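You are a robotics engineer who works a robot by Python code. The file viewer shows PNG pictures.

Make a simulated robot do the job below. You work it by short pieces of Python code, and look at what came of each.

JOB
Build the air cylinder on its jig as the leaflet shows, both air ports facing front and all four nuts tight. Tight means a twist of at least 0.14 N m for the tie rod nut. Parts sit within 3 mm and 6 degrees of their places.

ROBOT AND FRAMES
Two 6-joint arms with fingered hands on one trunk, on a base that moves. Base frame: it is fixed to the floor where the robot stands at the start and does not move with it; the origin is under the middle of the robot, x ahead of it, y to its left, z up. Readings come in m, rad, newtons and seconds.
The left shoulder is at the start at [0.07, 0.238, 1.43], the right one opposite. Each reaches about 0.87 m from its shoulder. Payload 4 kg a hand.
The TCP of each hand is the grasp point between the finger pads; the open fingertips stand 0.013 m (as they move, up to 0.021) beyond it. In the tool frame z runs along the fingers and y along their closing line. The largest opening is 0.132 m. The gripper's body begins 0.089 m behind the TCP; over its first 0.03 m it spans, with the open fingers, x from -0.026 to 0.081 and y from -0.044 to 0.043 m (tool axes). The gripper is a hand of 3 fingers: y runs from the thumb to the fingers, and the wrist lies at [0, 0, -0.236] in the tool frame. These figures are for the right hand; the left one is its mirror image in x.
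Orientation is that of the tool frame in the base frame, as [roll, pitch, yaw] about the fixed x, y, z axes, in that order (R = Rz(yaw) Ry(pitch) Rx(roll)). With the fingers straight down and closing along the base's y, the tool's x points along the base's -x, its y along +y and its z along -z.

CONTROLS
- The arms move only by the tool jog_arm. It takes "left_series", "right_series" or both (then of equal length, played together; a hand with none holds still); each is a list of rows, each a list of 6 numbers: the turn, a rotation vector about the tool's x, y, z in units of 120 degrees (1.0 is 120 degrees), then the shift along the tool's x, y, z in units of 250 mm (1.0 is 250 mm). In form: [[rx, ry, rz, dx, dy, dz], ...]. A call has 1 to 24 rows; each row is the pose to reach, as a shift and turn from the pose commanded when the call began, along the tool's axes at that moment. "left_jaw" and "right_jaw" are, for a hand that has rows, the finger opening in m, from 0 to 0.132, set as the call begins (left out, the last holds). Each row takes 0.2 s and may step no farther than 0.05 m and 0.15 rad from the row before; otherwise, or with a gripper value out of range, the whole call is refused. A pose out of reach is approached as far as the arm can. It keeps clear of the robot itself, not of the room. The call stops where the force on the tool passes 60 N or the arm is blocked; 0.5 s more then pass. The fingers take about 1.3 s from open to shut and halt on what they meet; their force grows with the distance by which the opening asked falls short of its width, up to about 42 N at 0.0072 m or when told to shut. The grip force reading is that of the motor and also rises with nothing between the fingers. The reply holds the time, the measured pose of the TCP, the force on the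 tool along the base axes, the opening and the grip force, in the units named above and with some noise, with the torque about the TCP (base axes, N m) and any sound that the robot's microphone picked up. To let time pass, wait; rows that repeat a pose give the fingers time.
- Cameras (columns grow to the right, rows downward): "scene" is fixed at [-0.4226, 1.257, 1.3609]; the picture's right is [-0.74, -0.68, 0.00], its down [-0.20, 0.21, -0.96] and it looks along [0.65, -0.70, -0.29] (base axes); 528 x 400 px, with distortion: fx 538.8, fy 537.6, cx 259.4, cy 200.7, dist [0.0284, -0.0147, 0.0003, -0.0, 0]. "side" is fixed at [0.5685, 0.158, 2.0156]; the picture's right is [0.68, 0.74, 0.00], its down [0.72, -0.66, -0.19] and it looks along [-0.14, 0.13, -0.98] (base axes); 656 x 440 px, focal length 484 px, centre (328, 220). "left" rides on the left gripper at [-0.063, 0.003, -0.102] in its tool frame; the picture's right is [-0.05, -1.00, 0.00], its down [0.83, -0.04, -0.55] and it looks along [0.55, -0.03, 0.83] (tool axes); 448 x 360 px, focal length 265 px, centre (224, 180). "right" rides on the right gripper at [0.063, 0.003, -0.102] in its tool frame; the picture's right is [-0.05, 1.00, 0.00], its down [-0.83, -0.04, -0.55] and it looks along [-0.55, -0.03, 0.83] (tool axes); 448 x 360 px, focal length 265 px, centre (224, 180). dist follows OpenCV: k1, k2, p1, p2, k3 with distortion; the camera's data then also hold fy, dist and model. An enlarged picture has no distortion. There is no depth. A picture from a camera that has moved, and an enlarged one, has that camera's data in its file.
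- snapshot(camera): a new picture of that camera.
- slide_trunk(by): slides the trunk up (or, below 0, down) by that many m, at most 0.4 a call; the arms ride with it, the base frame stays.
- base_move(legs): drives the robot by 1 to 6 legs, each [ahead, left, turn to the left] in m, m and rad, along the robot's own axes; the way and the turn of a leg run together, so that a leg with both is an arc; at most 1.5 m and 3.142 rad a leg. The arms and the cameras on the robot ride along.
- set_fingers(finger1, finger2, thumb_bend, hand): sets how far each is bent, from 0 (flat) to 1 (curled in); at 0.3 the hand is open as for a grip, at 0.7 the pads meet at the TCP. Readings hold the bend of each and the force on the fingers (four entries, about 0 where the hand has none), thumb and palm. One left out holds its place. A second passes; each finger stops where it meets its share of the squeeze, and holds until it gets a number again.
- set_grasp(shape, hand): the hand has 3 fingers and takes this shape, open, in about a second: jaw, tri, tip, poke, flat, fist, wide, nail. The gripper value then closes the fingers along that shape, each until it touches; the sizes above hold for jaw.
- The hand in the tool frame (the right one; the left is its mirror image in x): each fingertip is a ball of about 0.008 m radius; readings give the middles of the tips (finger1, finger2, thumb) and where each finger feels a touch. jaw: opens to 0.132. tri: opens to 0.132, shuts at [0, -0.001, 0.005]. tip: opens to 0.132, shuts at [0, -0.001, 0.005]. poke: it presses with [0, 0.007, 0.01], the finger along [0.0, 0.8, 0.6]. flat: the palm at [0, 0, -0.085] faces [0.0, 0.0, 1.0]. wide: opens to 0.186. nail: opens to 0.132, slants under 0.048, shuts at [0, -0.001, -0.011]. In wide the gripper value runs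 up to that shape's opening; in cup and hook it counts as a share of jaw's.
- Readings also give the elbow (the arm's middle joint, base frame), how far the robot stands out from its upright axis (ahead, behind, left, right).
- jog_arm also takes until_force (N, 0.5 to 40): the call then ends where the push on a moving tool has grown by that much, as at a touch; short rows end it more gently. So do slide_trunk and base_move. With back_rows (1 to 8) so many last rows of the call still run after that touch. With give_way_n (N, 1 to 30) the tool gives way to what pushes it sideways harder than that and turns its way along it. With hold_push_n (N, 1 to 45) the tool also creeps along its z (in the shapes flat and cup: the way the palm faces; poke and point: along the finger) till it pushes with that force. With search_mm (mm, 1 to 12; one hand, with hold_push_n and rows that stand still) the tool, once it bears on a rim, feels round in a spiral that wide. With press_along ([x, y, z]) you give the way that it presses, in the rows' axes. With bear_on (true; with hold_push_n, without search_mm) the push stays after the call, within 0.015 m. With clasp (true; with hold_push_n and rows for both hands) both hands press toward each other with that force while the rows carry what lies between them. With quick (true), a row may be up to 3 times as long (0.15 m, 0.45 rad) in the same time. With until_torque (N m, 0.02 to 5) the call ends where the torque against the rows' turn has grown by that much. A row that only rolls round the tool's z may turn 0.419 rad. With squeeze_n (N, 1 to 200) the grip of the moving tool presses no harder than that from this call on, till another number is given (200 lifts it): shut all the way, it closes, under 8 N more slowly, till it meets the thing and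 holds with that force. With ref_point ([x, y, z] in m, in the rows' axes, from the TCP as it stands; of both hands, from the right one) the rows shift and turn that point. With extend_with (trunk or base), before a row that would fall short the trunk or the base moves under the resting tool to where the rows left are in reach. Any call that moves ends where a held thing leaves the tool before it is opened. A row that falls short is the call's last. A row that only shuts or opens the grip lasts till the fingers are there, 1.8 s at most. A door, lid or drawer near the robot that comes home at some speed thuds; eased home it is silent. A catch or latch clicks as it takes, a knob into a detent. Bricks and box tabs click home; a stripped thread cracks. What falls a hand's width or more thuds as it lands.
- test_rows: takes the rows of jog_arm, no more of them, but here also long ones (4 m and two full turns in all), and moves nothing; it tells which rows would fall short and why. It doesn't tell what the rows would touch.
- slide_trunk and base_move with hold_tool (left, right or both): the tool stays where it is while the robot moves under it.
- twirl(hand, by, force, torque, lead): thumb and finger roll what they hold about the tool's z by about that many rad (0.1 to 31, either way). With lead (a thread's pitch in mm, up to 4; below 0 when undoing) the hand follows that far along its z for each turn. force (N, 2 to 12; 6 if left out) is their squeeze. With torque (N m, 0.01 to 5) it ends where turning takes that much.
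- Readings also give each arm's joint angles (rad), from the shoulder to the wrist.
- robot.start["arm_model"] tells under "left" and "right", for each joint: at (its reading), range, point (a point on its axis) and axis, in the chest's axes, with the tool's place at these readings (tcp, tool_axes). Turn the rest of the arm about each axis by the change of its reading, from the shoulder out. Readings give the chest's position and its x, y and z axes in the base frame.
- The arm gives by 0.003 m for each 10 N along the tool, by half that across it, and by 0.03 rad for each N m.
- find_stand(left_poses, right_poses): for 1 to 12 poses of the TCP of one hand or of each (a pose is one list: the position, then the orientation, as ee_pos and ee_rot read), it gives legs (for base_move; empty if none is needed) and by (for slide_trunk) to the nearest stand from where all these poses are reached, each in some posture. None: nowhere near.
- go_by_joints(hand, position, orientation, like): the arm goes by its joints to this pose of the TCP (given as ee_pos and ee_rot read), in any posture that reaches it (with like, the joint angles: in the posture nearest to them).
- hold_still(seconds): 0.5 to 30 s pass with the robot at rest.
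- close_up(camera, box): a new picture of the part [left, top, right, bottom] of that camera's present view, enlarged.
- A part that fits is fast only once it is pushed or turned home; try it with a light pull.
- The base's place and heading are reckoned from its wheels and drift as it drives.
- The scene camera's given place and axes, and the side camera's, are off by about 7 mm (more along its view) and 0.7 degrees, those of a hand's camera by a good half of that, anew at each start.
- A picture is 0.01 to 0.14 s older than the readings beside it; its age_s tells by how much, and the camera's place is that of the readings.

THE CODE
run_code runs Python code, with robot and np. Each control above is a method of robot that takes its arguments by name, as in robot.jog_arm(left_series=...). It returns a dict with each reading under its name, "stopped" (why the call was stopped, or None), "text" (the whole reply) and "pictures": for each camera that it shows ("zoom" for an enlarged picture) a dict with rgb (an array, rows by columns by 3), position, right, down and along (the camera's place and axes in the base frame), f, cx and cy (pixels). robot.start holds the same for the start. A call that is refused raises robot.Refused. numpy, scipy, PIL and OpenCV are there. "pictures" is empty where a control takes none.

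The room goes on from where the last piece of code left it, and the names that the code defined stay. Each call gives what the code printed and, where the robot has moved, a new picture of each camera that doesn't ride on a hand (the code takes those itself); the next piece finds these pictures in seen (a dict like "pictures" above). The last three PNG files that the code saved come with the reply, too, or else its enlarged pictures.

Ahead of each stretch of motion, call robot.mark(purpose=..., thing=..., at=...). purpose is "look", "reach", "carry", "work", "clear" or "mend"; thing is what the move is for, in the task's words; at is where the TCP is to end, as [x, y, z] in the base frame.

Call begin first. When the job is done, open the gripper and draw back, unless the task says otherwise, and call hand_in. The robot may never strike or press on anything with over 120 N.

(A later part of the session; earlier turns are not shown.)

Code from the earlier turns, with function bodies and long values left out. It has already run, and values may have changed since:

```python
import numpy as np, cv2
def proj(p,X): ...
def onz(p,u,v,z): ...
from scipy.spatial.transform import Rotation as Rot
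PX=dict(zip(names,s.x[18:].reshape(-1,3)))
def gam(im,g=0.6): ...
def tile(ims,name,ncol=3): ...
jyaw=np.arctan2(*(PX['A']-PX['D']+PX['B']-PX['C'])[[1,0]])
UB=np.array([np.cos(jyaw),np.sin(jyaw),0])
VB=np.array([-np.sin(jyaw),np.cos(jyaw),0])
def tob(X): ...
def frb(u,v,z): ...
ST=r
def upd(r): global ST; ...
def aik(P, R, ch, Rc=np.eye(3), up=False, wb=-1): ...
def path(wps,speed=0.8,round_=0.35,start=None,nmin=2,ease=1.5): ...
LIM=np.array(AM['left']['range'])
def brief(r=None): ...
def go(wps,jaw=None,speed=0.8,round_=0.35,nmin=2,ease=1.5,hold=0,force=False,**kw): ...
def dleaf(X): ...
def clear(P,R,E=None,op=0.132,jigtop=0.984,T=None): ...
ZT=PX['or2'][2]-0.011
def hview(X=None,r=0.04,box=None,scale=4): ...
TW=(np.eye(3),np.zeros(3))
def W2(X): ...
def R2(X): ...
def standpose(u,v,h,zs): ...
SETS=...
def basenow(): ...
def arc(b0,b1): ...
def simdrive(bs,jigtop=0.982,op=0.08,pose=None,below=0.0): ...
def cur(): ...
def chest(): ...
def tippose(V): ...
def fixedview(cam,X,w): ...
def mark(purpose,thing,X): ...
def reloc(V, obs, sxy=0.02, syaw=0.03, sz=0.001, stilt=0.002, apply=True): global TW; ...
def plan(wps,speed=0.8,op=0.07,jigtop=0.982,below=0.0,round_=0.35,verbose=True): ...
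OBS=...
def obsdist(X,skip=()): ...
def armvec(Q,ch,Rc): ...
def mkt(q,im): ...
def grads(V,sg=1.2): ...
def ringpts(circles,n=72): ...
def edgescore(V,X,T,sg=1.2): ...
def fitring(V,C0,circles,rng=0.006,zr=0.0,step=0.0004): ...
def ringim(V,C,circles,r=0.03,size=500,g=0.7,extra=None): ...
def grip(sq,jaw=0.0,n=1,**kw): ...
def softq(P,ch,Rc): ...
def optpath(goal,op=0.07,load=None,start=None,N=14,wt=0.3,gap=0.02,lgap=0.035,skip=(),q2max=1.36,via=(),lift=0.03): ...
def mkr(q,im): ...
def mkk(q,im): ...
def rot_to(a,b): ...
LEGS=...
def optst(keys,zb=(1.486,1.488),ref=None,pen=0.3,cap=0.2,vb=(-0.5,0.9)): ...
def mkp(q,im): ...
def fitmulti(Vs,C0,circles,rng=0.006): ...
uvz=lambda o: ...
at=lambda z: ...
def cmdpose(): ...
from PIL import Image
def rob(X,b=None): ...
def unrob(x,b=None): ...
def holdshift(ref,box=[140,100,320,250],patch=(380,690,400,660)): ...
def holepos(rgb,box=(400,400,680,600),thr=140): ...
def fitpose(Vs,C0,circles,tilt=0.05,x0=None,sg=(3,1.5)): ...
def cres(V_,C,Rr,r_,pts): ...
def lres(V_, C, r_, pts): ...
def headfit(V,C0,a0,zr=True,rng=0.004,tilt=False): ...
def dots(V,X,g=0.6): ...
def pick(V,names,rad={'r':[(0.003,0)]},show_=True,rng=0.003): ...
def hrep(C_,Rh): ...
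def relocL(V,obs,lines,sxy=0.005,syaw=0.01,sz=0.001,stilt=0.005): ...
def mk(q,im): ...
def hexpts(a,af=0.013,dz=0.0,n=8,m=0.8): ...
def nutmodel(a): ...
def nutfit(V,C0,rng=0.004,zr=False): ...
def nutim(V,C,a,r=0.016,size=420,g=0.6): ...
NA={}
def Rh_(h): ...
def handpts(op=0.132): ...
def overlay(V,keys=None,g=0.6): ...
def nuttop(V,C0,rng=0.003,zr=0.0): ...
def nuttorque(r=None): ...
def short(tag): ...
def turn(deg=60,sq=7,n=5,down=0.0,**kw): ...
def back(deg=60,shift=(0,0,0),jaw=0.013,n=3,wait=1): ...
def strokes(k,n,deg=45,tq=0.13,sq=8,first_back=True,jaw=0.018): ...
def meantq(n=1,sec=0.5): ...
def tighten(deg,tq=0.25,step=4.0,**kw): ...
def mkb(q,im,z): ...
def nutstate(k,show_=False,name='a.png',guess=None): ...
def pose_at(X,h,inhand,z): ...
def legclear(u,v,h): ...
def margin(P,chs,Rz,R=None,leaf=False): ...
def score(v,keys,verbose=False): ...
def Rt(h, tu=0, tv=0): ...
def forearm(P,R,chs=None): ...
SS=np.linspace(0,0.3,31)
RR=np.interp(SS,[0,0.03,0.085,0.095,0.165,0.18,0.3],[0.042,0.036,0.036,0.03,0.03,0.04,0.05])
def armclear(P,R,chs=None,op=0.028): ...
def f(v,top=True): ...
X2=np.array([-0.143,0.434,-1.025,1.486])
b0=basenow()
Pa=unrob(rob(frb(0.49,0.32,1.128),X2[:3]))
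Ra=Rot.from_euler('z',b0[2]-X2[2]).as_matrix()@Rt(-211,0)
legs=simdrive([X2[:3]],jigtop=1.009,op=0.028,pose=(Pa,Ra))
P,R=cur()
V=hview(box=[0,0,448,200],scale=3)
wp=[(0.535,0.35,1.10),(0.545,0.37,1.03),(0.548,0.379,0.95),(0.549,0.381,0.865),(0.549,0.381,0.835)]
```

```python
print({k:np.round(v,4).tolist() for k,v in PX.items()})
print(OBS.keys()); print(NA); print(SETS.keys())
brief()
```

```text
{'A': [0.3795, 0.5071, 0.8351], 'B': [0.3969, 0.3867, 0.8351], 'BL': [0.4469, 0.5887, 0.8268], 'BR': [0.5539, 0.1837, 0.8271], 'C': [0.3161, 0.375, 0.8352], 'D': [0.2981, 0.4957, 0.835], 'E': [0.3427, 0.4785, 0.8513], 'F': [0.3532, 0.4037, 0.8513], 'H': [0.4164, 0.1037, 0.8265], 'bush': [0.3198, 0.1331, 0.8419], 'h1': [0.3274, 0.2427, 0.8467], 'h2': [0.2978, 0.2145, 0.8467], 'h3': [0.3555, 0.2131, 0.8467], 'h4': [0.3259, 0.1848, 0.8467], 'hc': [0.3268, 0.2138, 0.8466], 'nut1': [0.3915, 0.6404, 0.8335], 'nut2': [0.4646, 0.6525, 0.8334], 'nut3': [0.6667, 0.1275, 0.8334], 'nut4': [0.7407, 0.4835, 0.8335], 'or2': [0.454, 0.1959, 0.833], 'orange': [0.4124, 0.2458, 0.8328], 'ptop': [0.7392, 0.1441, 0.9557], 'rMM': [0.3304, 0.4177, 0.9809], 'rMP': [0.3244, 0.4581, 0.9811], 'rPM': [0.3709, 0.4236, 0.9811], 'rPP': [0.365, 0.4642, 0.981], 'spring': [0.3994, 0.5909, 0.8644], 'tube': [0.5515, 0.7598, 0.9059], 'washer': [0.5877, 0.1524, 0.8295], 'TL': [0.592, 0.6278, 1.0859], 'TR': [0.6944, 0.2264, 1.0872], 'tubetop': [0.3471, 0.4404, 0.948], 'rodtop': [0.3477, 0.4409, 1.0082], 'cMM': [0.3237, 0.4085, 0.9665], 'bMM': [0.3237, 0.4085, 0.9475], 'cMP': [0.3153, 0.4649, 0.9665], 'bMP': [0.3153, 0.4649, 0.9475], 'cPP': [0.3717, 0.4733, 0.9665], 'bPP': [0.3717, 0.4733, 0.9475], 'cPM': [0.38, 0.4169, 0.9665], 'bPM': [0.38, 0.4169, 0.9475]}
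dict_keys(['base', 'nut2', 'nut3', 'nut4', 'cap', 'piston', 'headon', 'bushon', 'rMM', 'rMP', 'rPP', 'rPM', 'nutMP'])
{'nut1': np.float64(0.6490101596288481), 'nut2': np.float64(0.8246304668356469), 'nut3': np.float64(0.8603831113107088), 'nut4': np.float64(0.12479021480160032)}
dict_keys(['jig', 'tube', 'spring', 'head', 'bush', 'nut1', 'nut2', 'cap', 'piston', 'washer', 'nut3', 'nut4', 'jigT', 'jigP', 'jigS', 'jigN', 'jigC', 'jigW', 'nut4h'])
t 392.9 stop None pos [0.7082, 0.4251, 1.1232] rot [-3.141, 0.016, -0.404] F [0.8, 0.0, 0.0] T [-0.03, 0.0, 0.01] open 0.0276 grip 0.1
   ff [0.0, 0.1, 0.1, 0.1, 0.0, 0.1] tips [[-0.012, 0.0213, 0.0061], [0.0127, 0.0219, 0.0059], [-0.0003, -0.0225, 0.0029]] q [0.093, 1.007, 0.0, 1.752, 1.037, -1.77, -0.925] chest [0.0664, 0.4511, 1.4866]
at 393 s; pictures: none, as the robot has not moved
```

```python
from PIL import Image
V=hview(box=[0,0,448,360],scale=2)
im=overlay(V,['nut4','TL','TR','BL','BR'])
Image.fromarray(im).save('a.png')
s=robot.snapshot(camera='side')['pictures']['side']['rgb'];c=robot.snapshot(camera='scene')['pictures']['scene']['rgb']
tile([cv2.resize(s,None,fx=1.3,fy=1.3),cv2.resize(c,None,fx=1.43,fy=1.43)],'b.png',2)
print(tob(PX['nut4']),tob(cur()[0]))
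for w in [(0.495,0.320,1.123),(0.535,0.35,1.10),(0.545,0.37,1.03),(0.548,0.379,0.95),(0.549,0.381,0.865),(0.549,0.381,0.835)]:
    print(w,[armclear(frb(*w),Rt(-211,tu)) for tu in (0,)])
for tu in (0,1,2,3): print(tu,armclear(pose_at(PX['nut4'],-211,(0,0.003),0.8353)[0],Rt(-211,tu)))
```

```text
[0.54854409 0.38143715 0.83348568] [0.49482658 0.32038755 1.1232    ]
(0.495, 0.32, 1.123) [{'q': [0.08, 1.01, 0.0, 1.76, 1.03, -1.75, -0.93], 'ok': True, 'leafH': 0.0311, 'leafA': 0.178, 'wall': 0.07}]
(0.535, 0.35, 1.1) [{'q': [0.04, 1.07, 0.0, 1.61, 1.07, -1.63, -1.05], 'ok': True, 'leafH': 0.0542, 'leafA': 0.1918, 'wall': 0.03}]
(0.545, 0.37, 1.03) [{'q': [-0.0, 0.96, 0.0, 1.47, 0.96, -1.51, -1.17], 'ok': True, 'leafH': 0.0493, 'leafA': 0.1509, 'wall': 0.02}]
(0.548, 0.379, 0.95) [{'q': [0.05, 0.79, 0.0, 1.24, 0.81, -1.39, -1.32], 'ok': True, 'leafH': 0.0409, 'leafA': 0.0922, 'wall': 0.017}]
(0.549, 0.381, 0.865) [{'q': [0.2, 0.63, 0.0, 0.86, 0.67, -1.19, -1.51], 'ok': True, 'leafH': 0.0738, 'leafA': 0.0319, 'wall': 0.016}]
(0.549, 0.381, 0.835) [{'q': [0.3, 0.58, 0.0, 0.64, 0.63, -1.08, -1.61], 'ok': True, 'leafH': 0.0855, 'leafA': 0.0161, 'wall': 0.016}]
0 {'q': [0.3, 0.58, 0.0, 0.64, 0.64, -1.08, -1.61], 'ok': True, 'leafH': 0.0866, 'leafA': 0.0171, 'wall': 0.0149}
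1 {'q': [0.28, 0.58, 0.0, 0.68, 0.63, -1.08, -1.59], 'ok': True, 'leafH': 0.0838, 'leafA': 0.0144, 'wall': 0.017}
2 {'q': [0.25, 0.58, 0.0, 0.71, 0.62, -1.07, -1.56], 'ok': True, 'leafH': 0.0809, 'leafA': 0.0117, 'wall': 0.0191}
3 {'q': [0.23, 0.58, 0.0, 0.74, 0.61, -1.06, -1.54], 'ok': True, 'leafH': 0.0782, 'leafA': 0.0089, 'wall': 0.0212}
at 393 s; pictures: a.png, b.png
```

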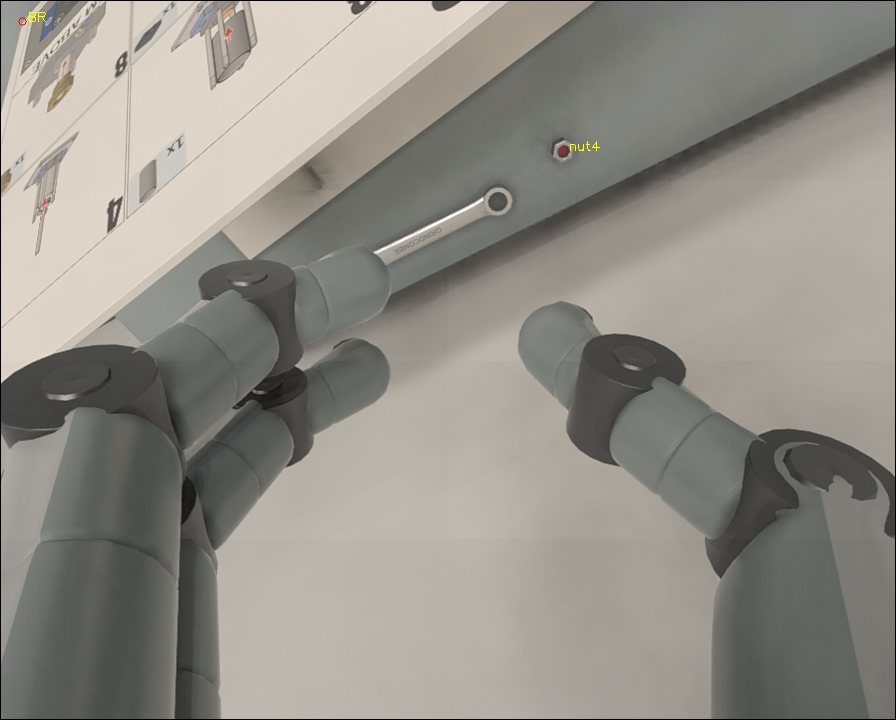

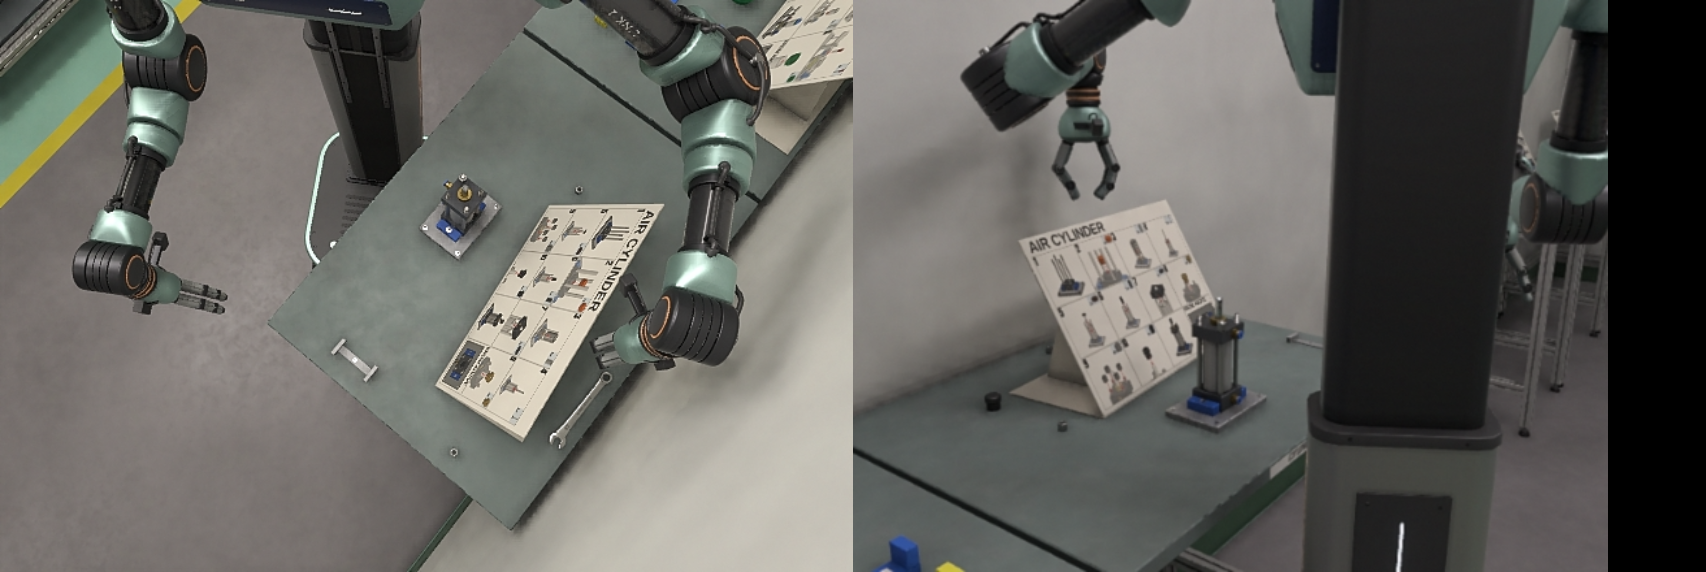

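```python
print(SS,RR)
p=fixedview('side',frb(0.6,-0.05,0.2),60)
q=p
im=gam(q['rgb'],0.7).copy()
for u_,col in ((0.59,(255,0,0)),(0.61,(0,255,0)),(0.63,(0,0,255))):
    for v_ in np.arange(-0.6,0.3,0.05):
        c=proj(q,frb(u_,v_,0.0));cv2.circle(im,(int(c[0]),int(c[1])),2,col,-1)
print(im.shape)
Image.fromarray(im).save('a.png')
```

```text
[0.   0.01 0.02 0.03 0.04 0.05 0.06 0.07 0.08 0.09 0.1  0.11 0.12 0.13 0.14 0.15 0.16 0.17 0.18 0.19 0.2  0.21 0.22 0.23 0.24 0.25 0.26 0.27 0.28 0.29 0.3 ] [0.042      0.04       0.038      0.036      0.036      0.036      0.036      0.036      0.036      0.033      0.03       0.03       0.03       0.03       0.03       0.03       0.03       0.03333333
 0.04       0.04083333 0.04166667 0.0425     0.04333333 0.04416667 0.045      0.04583333 0.04666667 0.0475     0.04833333 0.04916667 0.05      ]
(720, 720, 3)
at 393 s; pictures: a.png
```

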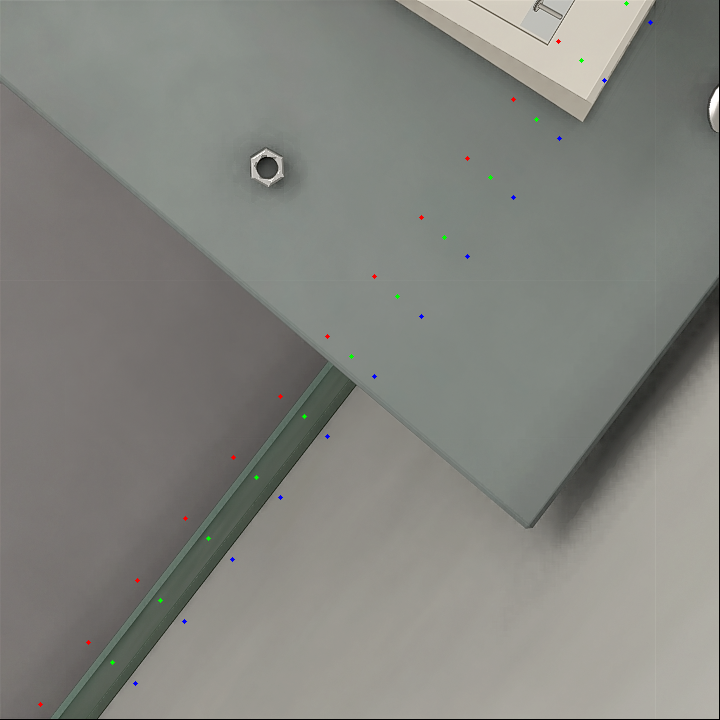

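```python
P,R=cur();q,E,W,ax_,Rf=forearm(P,R)
a6=np.cross(ax_,R[:,2]);a6/=np.linalg.norm(a6);print('W',tob(W),'axis6',a6@UB,a6@VB,a6[2],'fore',ax_@UB,ax_@VB,ax_[2])
ims=[]
for cam in ('side','scene'):
    p=fixedview(cam,W,55);im=gam(p['rgb'],0.6).copy()
    e1=R[:,2];e2=np.cross(a6,e1)
    for L in (-0.04,0.04):
        for t in np.arange(0,6.28,0.15):
            c=proj(p,W+a6*L+0.042*(np.cos(t)*e1+np.sin(t)*e2));cv2.circle(im,(int(c[0]),int(c[1])),2,(255,0,0),-1)
    c=proj(p,W);cv2.circle(im,(int(c[0]),int(c[1])),4,(0,255,0),-1)
    ims.append(im)
tile(ims,'a.png')
for w in [(0.545,0.37,1.03),(0.549,0.381,0.835)]:
    q,E,W_,ax2,Rf=forearm(frb(*w),Rt(-211,0));a=np.cross(ax2,Rt(-211,0)[:,2]);a/=np.linalg.norm(a);print(w,'axis6',a@UB,a@VB,'fore',ax2@UB,ax2@VB,ax2[2],tob(E))
```

```text
W [0.49799902 0.31833521 1.35916975] axis6 -0.9222032634889272 -0.3865999135270901 0.009035910093543325 fore -0.381238043011139 0.9050010901872605 -0.1887606455829916
(0.545, 0.37, 1.03) axis6 -0.8063123778702374 -0.5914899401454291 fore -0.590284897008905 0.8046696767338356 0.06380009175739196 [0.34005964 0.608958   1.30273712]
(0.549, 0.381, 0.835) axis6 -0.4836443713357506 -0.8752646011779789 fore -0.7739515545438296 0.4276618893736827 0.4670163804370482 [0.30612311 0.49562333 1.23915914]
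at 393 s; pictures: a.png
```

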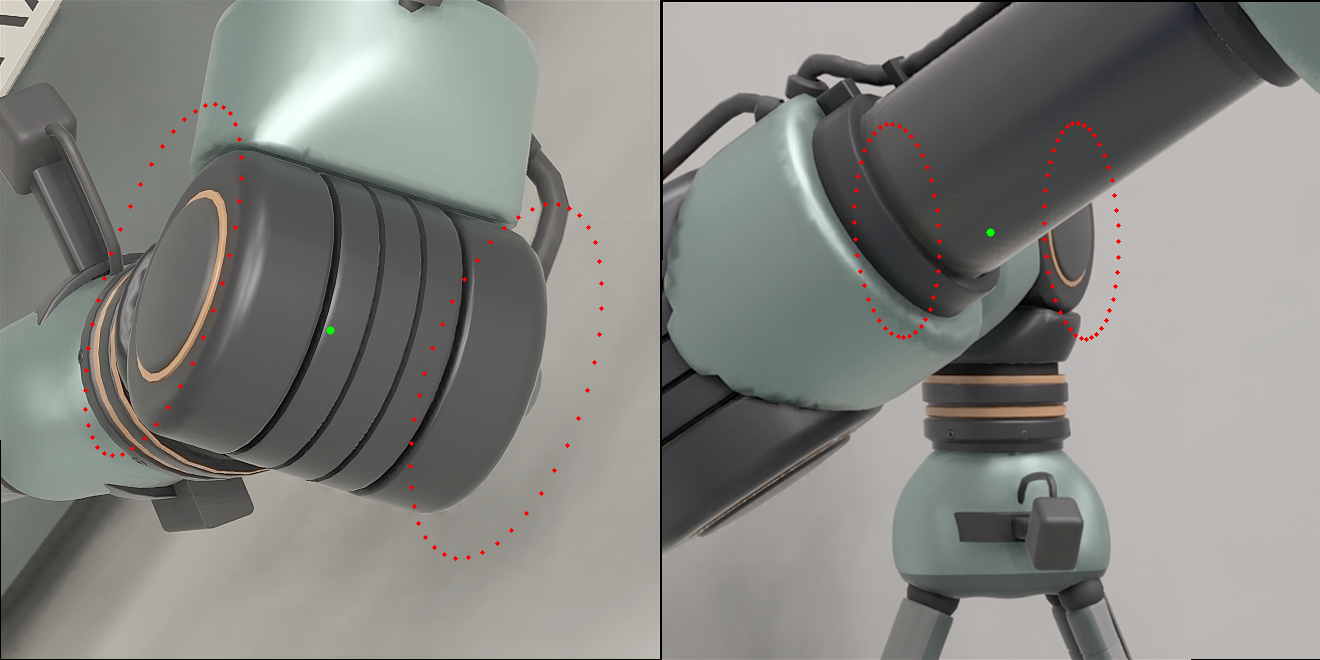

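```python
Rg=Rt(-211,0)
Pg=pose_at(PX['nut4'],-211,(0,0.003),0.8353)[0];print(tob(Pg))
mark('reach','second nut (behind the leaflet)',Pg)
r=go([(frb(0.530,0.35,1.10),Rg),(frb(0.542,0.372,1.03),Rg),(Pg+[0,0,0.075]-0.002*UB,Rg)],speed=0.6)
V=hview(PX['nut4'],0.05,scale=4)
C,a,sc=nutfit(V,PX['nut4'],rng=0.006);print(tob(C),tob(PX['nut4']),np.degrees(a-jyaw)%60,sc)
P,R=cur();print(tob(P),armclear(P,R))
q,E,W,ax_,Rf=forearm(P,R)
p1=fixedview('scene',W+0.1*ax_-[0,0,0.05],90);p2=fixedview('side',W,70)
tile([nutim(V,C,a,r=0.03,size=560),cv2.resize(gam(p1['rgb'],0.7),(560,560)),cv2.resize(gam(p2['rgb'],0.7),(560,560))],'a.png')
```

```text
[0.55008921 0.38400865 0.8353    ]
t 395.6 stop None pos [0.75, 0.4934, 0.9126] rot [-3.14, 0.002, -0.405] F [-0.7, 0.4, -0.7] T [-0.01, -0.01, -0.01] open 0.0276 grip 0.0
   ff [0.1, 0.0, 0.0, 0.1, 0.0, 0.1] tips [[-0.012, 0.0213, 0.0061], [0.0127, 0.0219, 0.0059], [-0.0003, -0.0225, 0.0029]] q [0.084, 0.73, 0.0, 1.121, 0.754, -1.319, -1.388] chest [0.0634, 0.45, 1.486]
   >> left joints allow a turn about the tool's z of: [1.571, -4.363]
[0.54869231 0.38066762 0.83348568] [0.54854409 0.38143715 0.83348568] 58.23511891442404 0.9818457671192835
[0.54532623 0.38253187 0.9126    ] {'q': [0.09, 0.72, 0.0, 1.1, 0.75, -1.32, -1.4], 'ok': True, 'leafH': 0.0575, 'leafA': 0.0618, 'wall': 0.0195}
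at 396 s; pictures: scene, side, a.png
```

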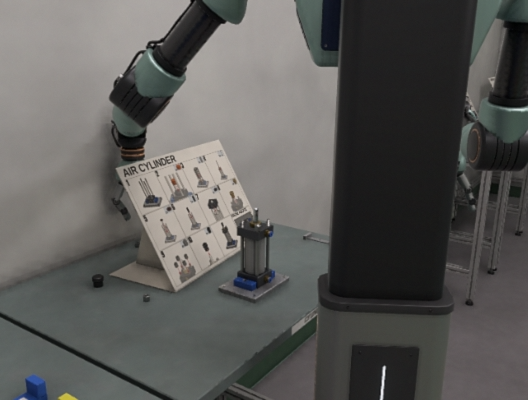

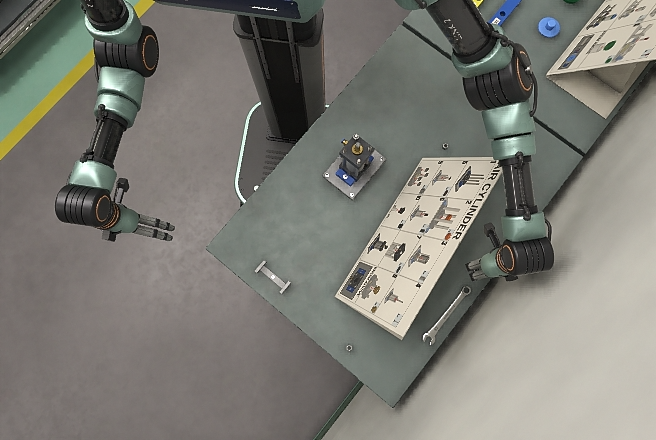

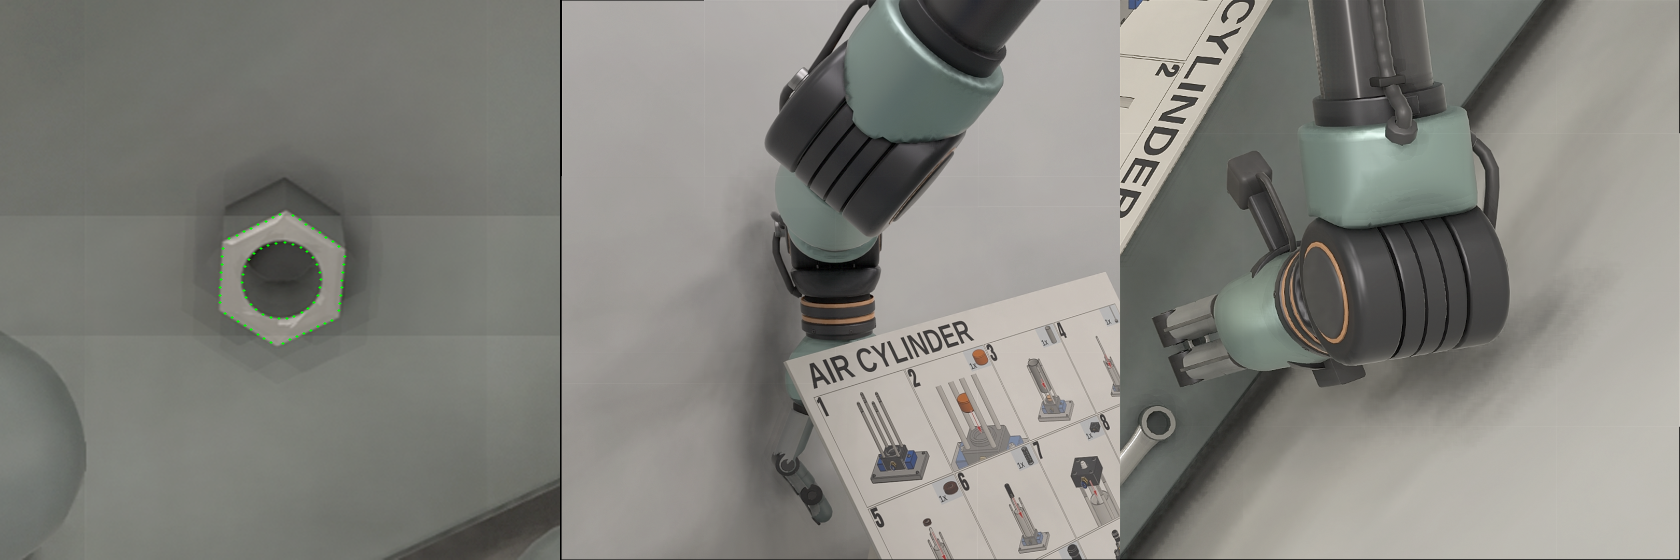

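```python
PX['nut4']=C.copy();NA['nut4']=a
h4=np.degrees(a-jyaw)%60-270;print(h4)
Pg,Rg=pose_at(C,h4,(0,0.003),0.8353)
r=go([(Pg+[0,0,0.016],Rg)],speed=0.3,until_force=4)
V=hview(PX['nut4'],0.03,scale=5)
C,a,sc=nutfit(V,PX['nut4'],rng=0.005);print(tob(C),tob(PX['nut4']),np.degrees(a-jyaw)%60,sc)
P,R=cur();print(tob(P),armclear(P,R),'nut in tool',(R.T@(C-P)*1000).round(1))
q,E,W,ax_,Rf=forearm(P,R)
p1=fixedview('scene',W+0.1*ax_-[0,0,0.02],70);p2=fixedview('side',W+0.08*ax_,70)
tile([nutim(V,C,a,r=0.026,size=560),cv2.resize(gam(p1['rgb'],0.7),(560,560)),cv2.resize(gam(p2['rgb'],0.7),(560,560))],'a.png')
```

```text
-211.76488108557595
t 398.9 stop None pos [0.7566, 0.4969, 0.8501] rot [3.138, -0.005, -0.423] F [-0.4, -0.3, 0.2] T [0.04, 0.01, 0.0] open 0.0276 grip 0.1
   ff [0.0, 0.0, 0.1, 0.0, 0.0, 0.1] tips [[-0.012, 0.0213, 0.0061], [0.0127, 0.0219, 0.0059], [-0.0003, -0.0225, 0.0029]] q [0.244, 0.616, 0.0, 0.752, 0.668, -1.14, -1.585] chest [0.0633, 0.4498, 1.486]
   >> left joints allow a turn about the tool's z of: [1.396, -4.538]
[0.54922342 0.38113029 0.83348568] [0.54869231 0.38066762 0.83348568] 58.61826629246285 0.902770498759247
[0.55233255 0.38512443 0.8501    ] {'q': [0.26, 0.61, 0.0, 0.72, 0.66, -1.13, -1.6], 'ok': True, 'leafH': 0.082, 'leafA': 0.0262, 'wall': 0.0132} nut in tool [-0.6  5.  16.6]
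at 399 s; pictures: scene, side, a.png
```

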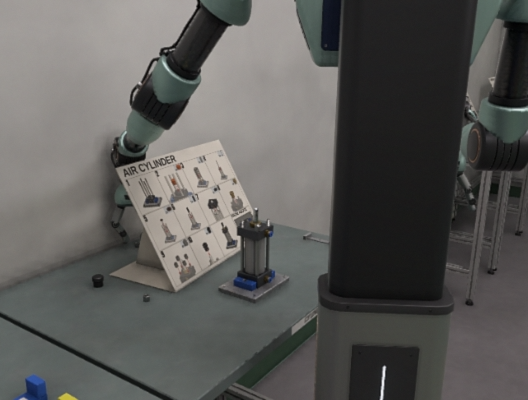

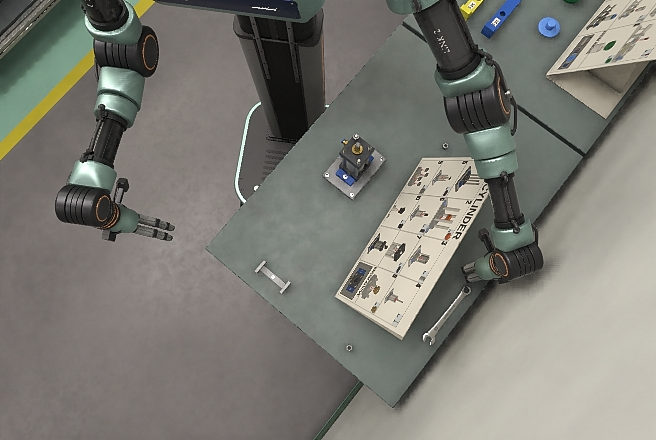

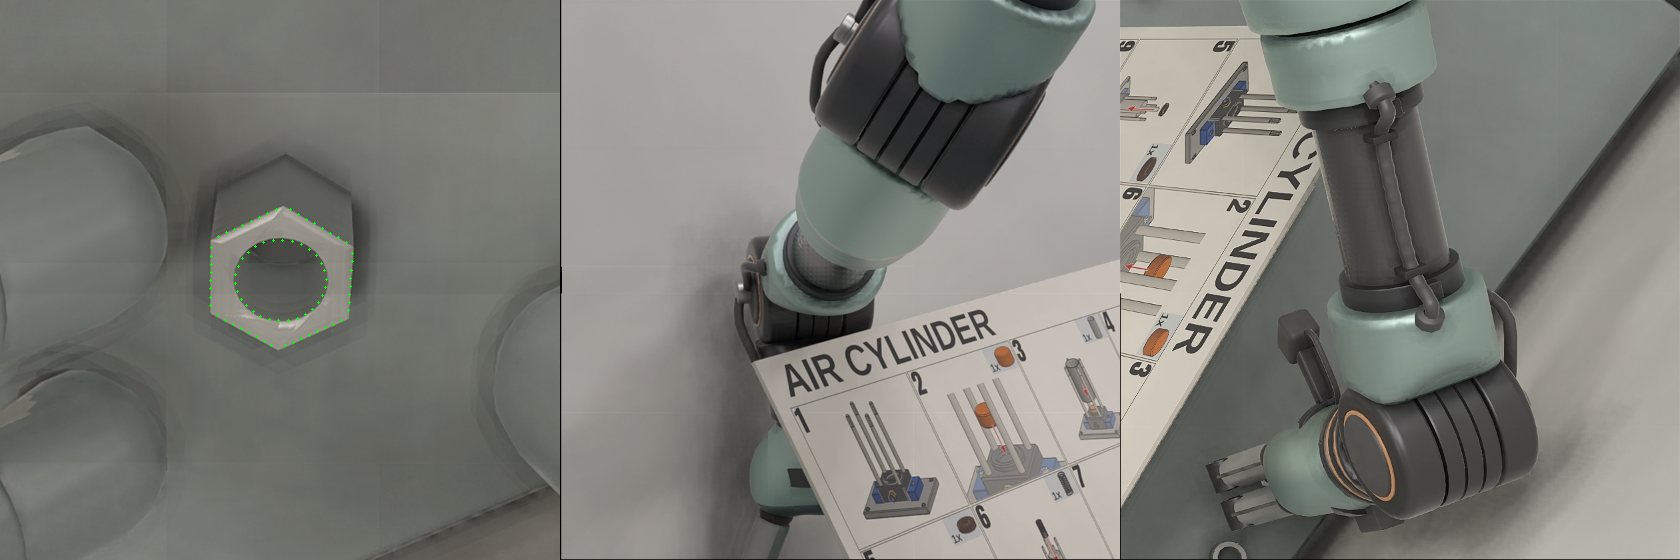

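```python
PX['nut4']=C.copy()
Pg,Rg=pose_at(C,h4,(0,0.003),0.8353)
r=go([(Pg,Rg)],speed=0.2,until_force=3)
P,R=cur();print(tob(P),armclear(P,R),'nut in tool',(R.T@(C-P)*1000).round(1))
if not r['stopped'] and abs(P[2]-0.8353)<0.0025:
    r=grip(6)
V=hview(PX['nut4'],0.026,scale=5)
C2,a2,sc=nutfit(V,PX['nut4'],rng=0.005);P,R=cur();print('nut in tool',(R.T@(C2-P)*1000).round(1),sc)
q,E,W,ax_,Rf=forearm(P,R)
p1=fixedview('scene',W+0.1*ax_-[0,0,0.02],50)
tile([nutim(V,C2,a2,r=0.024,size=560),cv2.resize(gam(p1['rgb'],0.7),(560,560))],'a.png')
```

```text
t 400.2 stop None pos [0.7556, 0.4942, 0.8342] rot [3.139, 0.005, -0.421] F [0.0, 0.2, -0.8] T [-0.02, 0.01, 0.0] open 0.0276 grip 0.1
   ff [0.0, 0.1, 0.0, 0.1, 0.0, 0.0] tips [[-0.012, 0.0213, 0.0061], [0.0127, 0.0219, 0.0059], [-0.0003, -0.0225, 0.0029]] q [0.312, 0.586, 0.0, 0.625, 0.639, -1.093, -1.635] chest [0.0634, 0.4497, 1.486]
   >> left joints allow a turn about the tool's z of: [1.396, -4.538]
[0.55098287 0.38258113 0.8342    ] {'q': [0.34, 0.58, 0.0, 0.57, 0.63, -1.07, -1.66], 'ok': True, 'leafH': 0.0887, 'leafA': 0.0185, 'wall': 0.0136} nut in tool [-0.7  2.2  0.7]
t 401.9 stop None pos [0.7556, 0.4945, 0.8343] rot [3.139, 0.005, -0.421] F [0.6, 0.8, -0.1] T [0.03, -0.02, 0.0] open 0.0008 grip 5.6
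   ff [3.5, 3.5, 0.0, 0.1, 5.8, 0.0] tips [[-0.0117, 0.0097, 0.0059], [0.012, 0.0081, 0.0061], [0.0005, -0.0093, 0.004]] q [0.311, 0.588, 0.0, 0.625, 0.639, -1.093, -1.634] chest [0.0634, 0.4498, 1.486]
   >> left joints allow a turn about the tool's z of: [1.396, -4.538]
nut in tool [-0.8  4.3  0.8] 0.5308800268932428
at 402 s; pictures: scene, side, a.png
```

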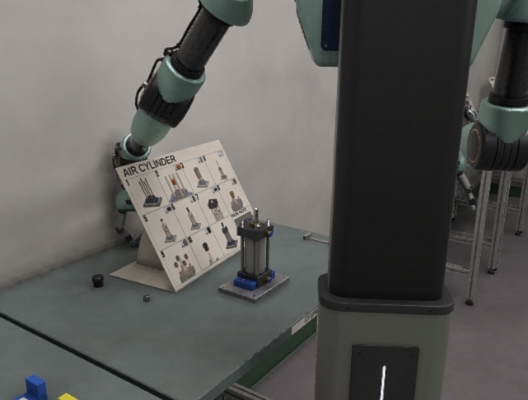

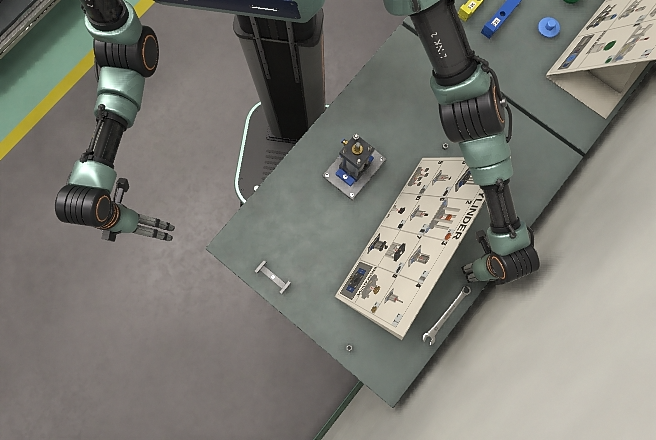

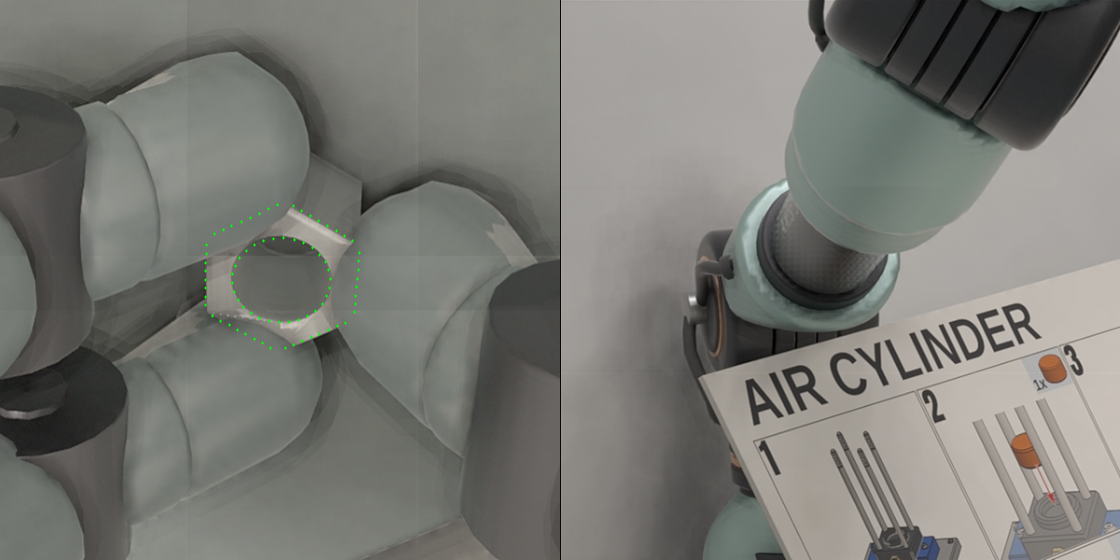

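```python
print({k:np.round([tob(p) for p in v],3).tolist() for k,v in SETS.items() if k in('jigN','nut3','nut2','cap','jigC')}); print(LEGS, basenow())
x1=optst(['jigN','nut3'],zb=(1.25,1.488),vb=(-0.1,0.9))
x2=optst(['jigN','nut3'],zb=(1.25,1.488),vb=(-0.5,0.0))
```

```text
{'nut2': [[0.299, 0.587, 0.835], [0.299, 0.587, 0.87]], 'cap': [[0.436, 0.602, 0.84], [0.436, 0.602, 0.87]], 'nut3': [[0.425, 0.039, 0.835], [0.425, 0.039, 0.87]], 'jigN': [[0.128, 0.369, 0.978], [0.128, 0.369, 1.005], [0.128, 0.42, 0.978], [0.128, 0.42, 1.005], [0.179, 0.42, 0.978], [0.179, 0.42, 1.005], [0.179, 0.369, 0.978], [0.179, 0.369, 1.005]], 'jigC': [[0.153, 0.394, 1.0], [0.153, 0.394, 1.045]]}
[[0.015 0.05 ]
 [0.015 0.13 ]
 [0.015 0.66 ]
 [0.015 0.74 ]
 [0.015 0.83 ]
 [0.015 0.92 ]
 [0.065 0.05 ]
 [0.065 0.13 ]
 [0.065 0.66 ]
 [0.065 0.74 ]
 [0.065 0.83 ]
 [0.065 0.92 ]
 [0.1   0.05 ]
 [0.15  0.05 ]
 [0.2   0.05 ]
 [0.25  0.05 ]
 [0.3   0.05 ]
 [0.35  0.05 ]
 [0.4   0.05 ]
 [0.45  0.05 ]
 [0.5   0.05 ]
 [0.55  0.05 ]] [-0.14441198  0.43125661 -1.0231876 ]
[-0.093  0.22  -0.509  1.478] deg -29.2 S [0.084 0.396] {'jigN': -0.05, 'nut3': -0.05, 'legs': 0.0}
     right hand u 0.266
[-0.115 -0.361  0.246  1.345] deg 14.1 S [-0.106 -0.111] {'jigN': 0.23, 'nut3': 0.23, 'legs': 0.68}
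     right hand u 0.47
at 402 s; pictures: none, as the robot has not moved
```

```python
def hrange(X,stand,z=0.981):
    chs=standpose(*stand);hs=np.arange(-450,120,2.0)
    P=np.r_[X[:2],z];q0=aik(P,Rh_(-150),*chs)[0]
    # q7 changes one-to-one with h
    q1=aik(P,Rh_(-140),*chs)[0];sg=np.sign(q1[6]-q0[6])
    lo,hi=sorted([-150+np.degrees((LIM[6,0]-q0[6])*sg),-150+np.degrees((LIM[6,1]-q0[6])*sg)])
    return round(lo),round(hi),q0.round(2).tolist()
X1=np.array([-0.369,0.364,-0.84,1.486]);X5=np.array([-0.254,0.689,-1.404,1.486])
for nm,S_ in (('X1',X1),('X5',X5)):
    score(S_,['jigN','nut2','cap','jigC'],True)
    for k in ('rPM','rMM','rMP','rPP'): print(nm,k,hrange(PX[k],S_))
    print(nm,'nut2',hrange(PX['nut2'],S_,0.835))
def Tb(b): return Rot.from_euler('z',b[2]+jyaw).as_matrix(),frb(b[0],b[1],0)
def before(P,R,b1,b0=None):
    b0=basenow() if b0 is None else b0
    R0,t0=Tb(b0);R1,t1=Tb(b1);return R0@R1.T@(P-t1)+t0,R0@R1.T@R
Pa,Ra=before(*pose_at(PX['rPM'],-60,(0,0.004),1.13),X1)
print(tob(Pa),armclear(Pa,Ra))
legs=simdrive([X1],pose=(R2(Pa),TW[0].T@Ra),op=0.03,below=0.014,jigtop=1.008)
```

```text
[-0.369  0.364 -0.84   1.486] deg -48.1 S [-0.144  0.472] {'jigN': 0.39, 'nut2': 0.22, 'cap': -1.03, 'jigC': 0.37, 'legs': 0.98}
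X1 rPM (-321, 23, [-0.24, 0.72, 0.0, 1.86, 0.7, -1.55, -0.02])
X1 rMM (-325, 19, [-0.33, 0.69, 0.0, 1.98, 0.64, -1.56, 0.05])
X1 rMP (-330, 14, [-0.49, 0.91, 0.0, 2.01, 0.79, -1.37, 0.15])
X1 rPP (-325, 19, [-0.4, 0.92, 0.0, 1.89, 0.85, -1.38, 0.05])
X1 nut2 (-270, 74, [-0.0, 0.78, 0.0, 0.7, 0.99, -0.99, -0.9])
[-0.254  0.689 -1.404  1.486] deg -80.4 S [-0.006  0.66 ] {'jigN': 0.17, 'nut2': 0.41, 'cap': 0.14, 'jigC': 0.18, 'legs': 0.18}
X5 rPM (-350, -6, [-0.12, 0.51, 0.0, 1.84, 0.51, -1.69, 0.49])
X5 rMM (-349, -5, [-0.13, 0.37, 0.0, 1.91, 0.38, -1.75, 0.48])
X5 rMP (-354, -10, [-0.27, 0.47, 0.0, 2.02, 0.46, -1.7, 0.56])
X5 rPP (-355, -11, [-0.27, 0.63, 0.0, 1.95, 0.61, -1.61, 0.58])
X5 nut2 (-334, 10, [-0.61, 0.82, 0.0, 1.43, 0.9, -0.86, 0.22])
[0.3875539  0.34074099 1.13      ] {'q': [-0.34, 1.47, 0.0, 2.17, 1.29, -1.34, 1.97], 'ok': True, 'leafH': 0.0426, 'leafA': 0.2439, 'wall': 0.1561}
Traceback (most recent call last):
  File "code200", line 19, in <module>
    legs=simdrive([X1],pose=(R2(Pa),TW[0].T@Ra),op=0.03,below=0.014,jigtop=1.008)
  File "code53", line 15, in simdrive
    R0,t0_=T(b0);Pl,Rl,El=R0.T@(W2(P)-t0_),R0.T@TW[0]@R,R0.T@(W2(o[1])-t0_)
                                                                 ~^^^
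TypeError: 'NoneType' object is not subscriptable
at 402 s; pictures: none, as the robot has not moved
```

```python
def simdrive(bs,jigtop=1.008,op=0.03,pose=None,below=0.0):
    b0=basenow();P,R=pose or cur();o=aik(P,R,*chest());out=[];legs=[]
    R0,t0_=Tb(b0);Pl,Rl,El=R0.T@(P-t0_),R0.T@R,R0.T@(o[1]-t0_)
    for b1 in bs:
        leg,tr=arc(b0,np.array(b1[:3]));legs.append(leg)
        for b in tr:
            Rb_,tb=Tb(b);Pw=Rb_@Pl+tb
            out.append([legclear(*b),*clear(Pw,Rb_@Rl,Rb_@El+tb,op=op,jigtop=jigtop+below)[:3],dleaf((Pw-[0,0,below])[None])[0],*tob(Pw)[:2],tob(Rb_@[0.544,-0.237,0]+tb)[0],tob(Rb_@[0.544,-0.237,0]+tb)[1]])
        b0=np.array(b1[:3])
    out=np.array(out);print('legs',np.round(legs,3).tolist(),'min: benchleg,leaflet,jig,wall,load-leaflet',out[:,:5].min(0).round(3));print(' hand uv',out[::5,5:7].round(2).tolist(),'right hand',out[::5,7:9].round(2).tolist());return legs
for w,h in (((0.44,0.32,1.128),-130),((0.42,0.30,1.128),-110),((0.42,0.32,1.128),-110)):
    print(w,armclear(frb(*w),Rh_(h)));legs=simdrive([X1],pose=(frb(*w),Rh_(h)),below=0.014)
wps=[(frb(0.549,0.382,0.88),Rh_(h4)),(frb(0.546,0.379,0.95),Rh_(h4)),(frb(0.542,0.372,1.03),Rh_(h4)),(frb(0.528,0.352,1.095),Rh_(h4+3)),(frb(0.485,0.33,1.135),Rh_(-180)),(frb(0.42,0.31,1.135),Rh_(-115))]
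for P_,R_ in path(wps,0.6,0.35):
    a_=armclear(P_,R_,op=0.004);print(tob(P_).round(3),a_['q'],a_['leafH'],a_['leafA'],a_['wall'])
```

```text
(0.44, 0.32, 1.128) {'q': [-0.04, 1.07, 0.0, 1.96, 1.09, -1.72, 0.67], 'ok': True, 'leafH': 0.0285, 'leafA': 0.1969, 'wall': 0.1095}
legs [[-0.08, -0.221, 0.183]] min: benchleg,leaflet,jig,wall,load-leaflet [0.03  0.028 0.095 0.109 0.029]
 hand uv [[0.44, 0.32], [0.37, 0.34], [0.3, 0.35], [0.23, 0.36]] right hand [[-0.06, -0.16], [-0.1, -0.17], [-0.14, -0.18], [-0.18, -0.2]]
(0.42, 0.3, 1.128) {'q': [0.04, 0.91, 0.0, 1.99, 0.96, -1.86, 1.01], 'ok': True, 'leafH': 0.0287, 'leafA': 0.1557, 'wall': 0.1237}
legs [[-0.08, -0.221, 0.183]] min: benchleg,leaflet,jig,wall,load-leaflet [0.03  0.029 0.097 0.123 0.041]
 hand uv [[0.42, 0.3], [0.35, 0.32], [0.28, 0.33], [0.21, 0.34]] right hand [[-0.06, -0.16], [-0.1, -0.17], [-0.14, -0.18], [-0.18, -0.2]]
(0.42, 0.32, 1.128) {'q': [-0.07, 1.08, 0.0, 2.02, 1.09, -1.71, 1.07], 'ok': True, 'leafH': 0.0285, 'leafA': 0.199, 'wall': 0.1237}
legs [[-0.08, -0.221, 0.183]] min: benchleg,leaflet,jig,wall,load-leaflet [0.03  0.028 0.093 0.123 0.039]
 hand uv [[0.42, 0.32], [0.35, 0.34], [0.28, 0.35], [0.21, 0.36]] right hand [[-0.06, -0.16], [-0.1, -0.17], [-0.14, -0.18], [-0.18, -0.2]]
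[0.551 0.383 0.844] [0.29, 0.6, 0.0, 0.67, 0.64, -1.11, -1.62] 0.0838 0.0224 0.0141
[0.549 0.382 0.872] [0.2, 0.65, 0.0, 0.88, 0.68, -1.21, -1.52] 0.0728 0.0363 0.0157
[0.548 0.381 0.9  ] [0.13, 0.7, 0.0, 1.03, 0.72, -1.29, -1.45] 0.0665 0.0538 0.0171
[0.547 0.38  0.928] [0.08, 0.75, 0.0, 1.16, 0.77, -1.35, -1.39] 0.0512 0.0744 0.0183
[0.546 0.378 0.957] [0.04, 0.81, 0.0, 1.26, 0.82, -1.4, -1.33] 0.0364 0.0967 0.0196
[0.544 0.376 0.985] [0.02, 0.87, 0.0, 1.35, 0.88, -1.44, -1.27] 0.0312 0.1179 0.021
[0.543 0.373 1.013] [-0.0, 0.93, 0.0, 1.43, 0.94, -1.48, -1.21] 0.0397 0.1394 0.0226
[0.539 0.368 1.04 ] [-0.01, 0.99, 0.0, 1.5, 0.99, -1.52, -1.15] 0.0497 0.1595 0.0257
[0.534 0.361 1.067] [-0.01, 1.04, 0.0, 1.56, 1.04, -1.56, -1.08] 0.0498 0.1768 0.0307
[0.528 0.353 1.089] [-0.0, 1.07, 0.0, 1.62, 1.07, -1.59, -0.99] 0.0514 0.1905 0.0361
[0.521 0.349 1.101] [0.0, 1.09, 0.0, 1.66, 1.09, -1.61, -0.89] 0.0506 0.1973 0.0419
[0.514 0.345 1.108] [-0.0, 1.1, 0.0, 1.69, 1.1, -1.62, -0.77] 0.047 0.2013 0.0481
[0.507 0.341 1.115] [-0.0, 1.11, 0.0, 1.73, 1.11, -1.63, -0.66] 0.043 0.2046 0.0545
[0.499 0.337 1.122] [-0.0, 1.12, 0.0, 1.76, 1.12, -1.65, -0.54] 0.0407 0.2076 0.0612
[0.492 0.334 1.128] [0.0, 1.12, 0.0, 1.79, 1.13, -1.67, -0.43] 0.0403 0.2097 0.068
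[0.485 0.33  1.133] [0.01, 1.12, 0.0, 1.82, 1.14, -1.68, -0.32] 0.0408 0.2108 0.0746
[0.48  0.328 1.135] [0.0, 1.12, 0.0, 1.83, 1.13, -1.69, -0.22] 0.0399 0.2101 0.0801
[0.475 0.327 1.135] [0.0, 1.12, 0.0, 1.85, 1.13, -1.69, -0.12] 0.0384 0.2089 0.0854
[0.47  0.325 1.135] [-0.0, 1.11, 0.0, 1.87, 1.13, -1.7, -0.02] 0.0371 0.2074 0.0909
[0.465 0.324 1.135] [-0.0, 1.1, 0.0, 1.88, 1.12, -1.7, 0.07] 0.0362 0.2057 0.0966
[0.461 0.322 1.135] [-0.01, 1.1, 0.0, 1.9, 1.12, -1.71, 0.17] 0.0357 0.2038 0.1026
[0.456 0.321 1.135] [-0.01, 1.09, 0.0, 1.91, 1.11, -1.72, 0.27] 0.0355 0.2017 0.1088
[0.451 0.319 1.135] [-0.01, 1.08, 0.0, 1.93, 1.1, -1.73, 0.37] 0.0355 0.1993 0.1144
[0.446 0.318 1.135] [-0.01, 1.07, 0.0, 1.94, 1.1, -1.74, 0.46] 0.036 0.1968 0.117
[0.441 0.316 1.135] [-0.01, 1.06, 0.0, 1.95, 1.09, -1.75, 0.56] 0.0363 0.194 0.1198
[0.436 0.315 1.135] [-0.01, 1.05, 0.0, 1.97, 1.08, -1.76, 0.65] 0.0356 0.191 0.1229
[0.431 0.313 1.135] [-0.01, 1.04, 0.0, 1.98, 1.07, -1.77, 0.75] 0.0355 0.1877 0.1263
[0.426 0.312 1.135] [-0.0, 1.02, 0.0, 2.0, 1.06, -1.78, 0.84] 0.036 0.1843 0.13
[0.422 0.31  1.135] [-0.0, 1.01, 0.0, 2.01, 1.05, -1.79, 0.94] 0.0371 0.1808 0.134
[0.42  0.31  1.135] [-0.0, 1.01, 0.0, 2.01, 1.05, -1.8, 0.97] 0.0376 0.1796 0.1354
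at 402 s; pictures: none, as the robot has not moved
```

```python
OBS.pop('nut4',None)
mark('carry','second nut',pose_at(PX['rPM'],-60,(0,0.004),0.984)[0])
r=go(wps,speed=0.6,nmin=2,ease=2.0)
P,R=cur();V=hview(P+R@[0,0.004,0.001],0.03,scale=4)
Image.fromarray(gam(V['rgb'],0.7)).save('a.png')
legs=simdrive([X1],below=0.014)
```

```text
t 408.8 stop None pos [0.6337, 0.4038, 1.136] rot [3.138, -0.006, 1.271] F [0.1, -0.1, -0.3] T [0.03, -0.02, -0.01] open 0.001 grip 6.0
   ff [4.0, 3.8, 0.0, 0.0, 5.7, 0.0] tips [[-0.0115, 0.0092, 0.0051], [0.0122, 0.0076, 0.006], [-0.0002, -0.01, 0.0042]] q [-0.003, 1.004, 0.0, 2.032, 1.044, -1.81, 0.984] chest [0.0632, 0.4498, 1.486]
   >> left joints allow a turn about the tool's z of: [3.84, -1.92]
legs [[-0.08, -0.221, 0.183]] min: benchleg,leaflet,jig,wall,load-leaflet [0.03  0.037 0.102 0.126 0.047]
 hand uv [[0.42, 0.31], [0.35, 0.33], [0.28, 0.34], [0.21, 0.35]] right hand [[-0.06, -0.16], [-0.1, -0.17], [-0.14, -0.18], [-0.18, -0.2]]
at 409 s; pictures: scene, side, a.png
```

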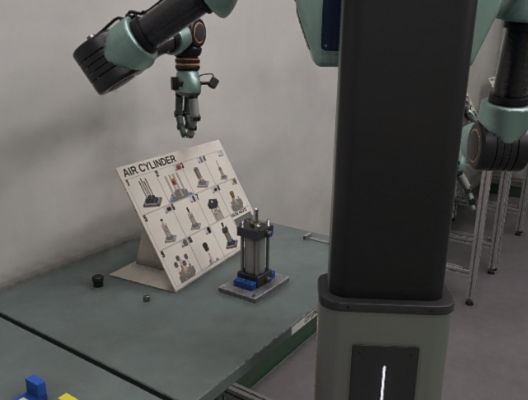

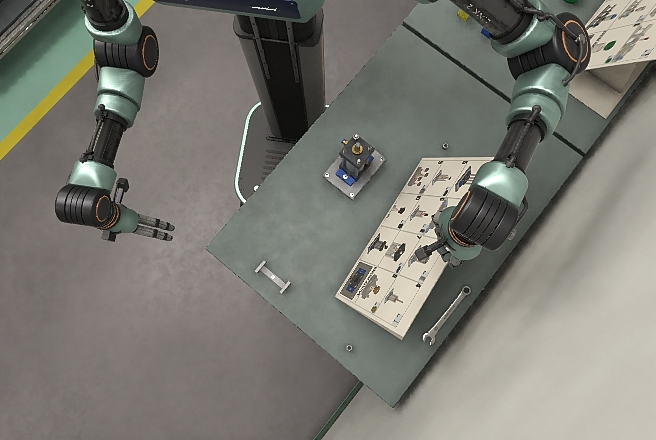

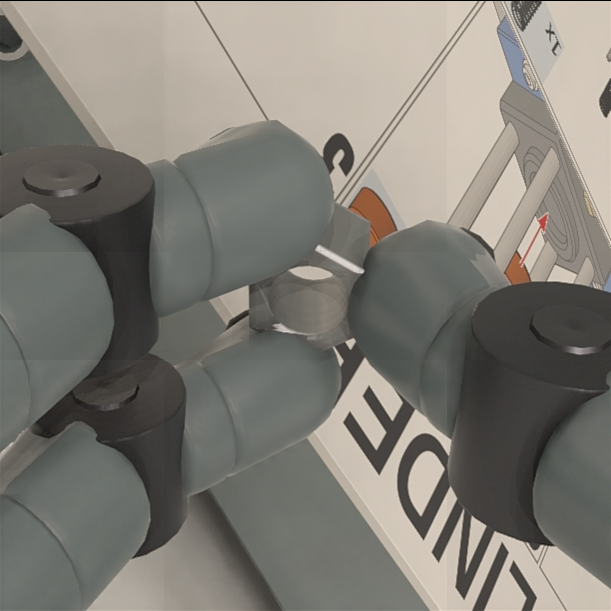

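```python
r=upd(robot.base_move(legs=legs));brief();print(basenow(),tob(cur()[0]))
V=hview(box=[0,0,448,360],scale=3)
Image.fromarray(overlay(V,('rMM','rMP','rPP','rPM','A','B','C','D','E','F','rodtop','cMM','cMP','cPP','cPM'))).save('a.png')
```

```text
t 411.2 stop None pos [0.4138, 0.4131, 1.1365] rot [3.136, -0.007, 1.455] F [-0.2, -0.3, -0.3] T [0.03, 0.02, 0.01] open 0.001 grip 6.0
   ff [3.9, 3.9, 0.0, 0.1, 5.6, 0.1] tips [[-0.0115, 0.0092, 0.0051], [0.0122, 0.0076, 0.006], [-0.0002, -0.01, 0.0042]] q [0.0, 1.002, 0.0, 2.028, 1.042, -1.813, 0.979] chest [-0.1564, 0.3529, 1.486]
[-0.37136061  0.36319126 -0.8381876 ] [0.20144036 0.34758844 1.1365    ]
at 411 s; pictures: scene, side, a.png
```

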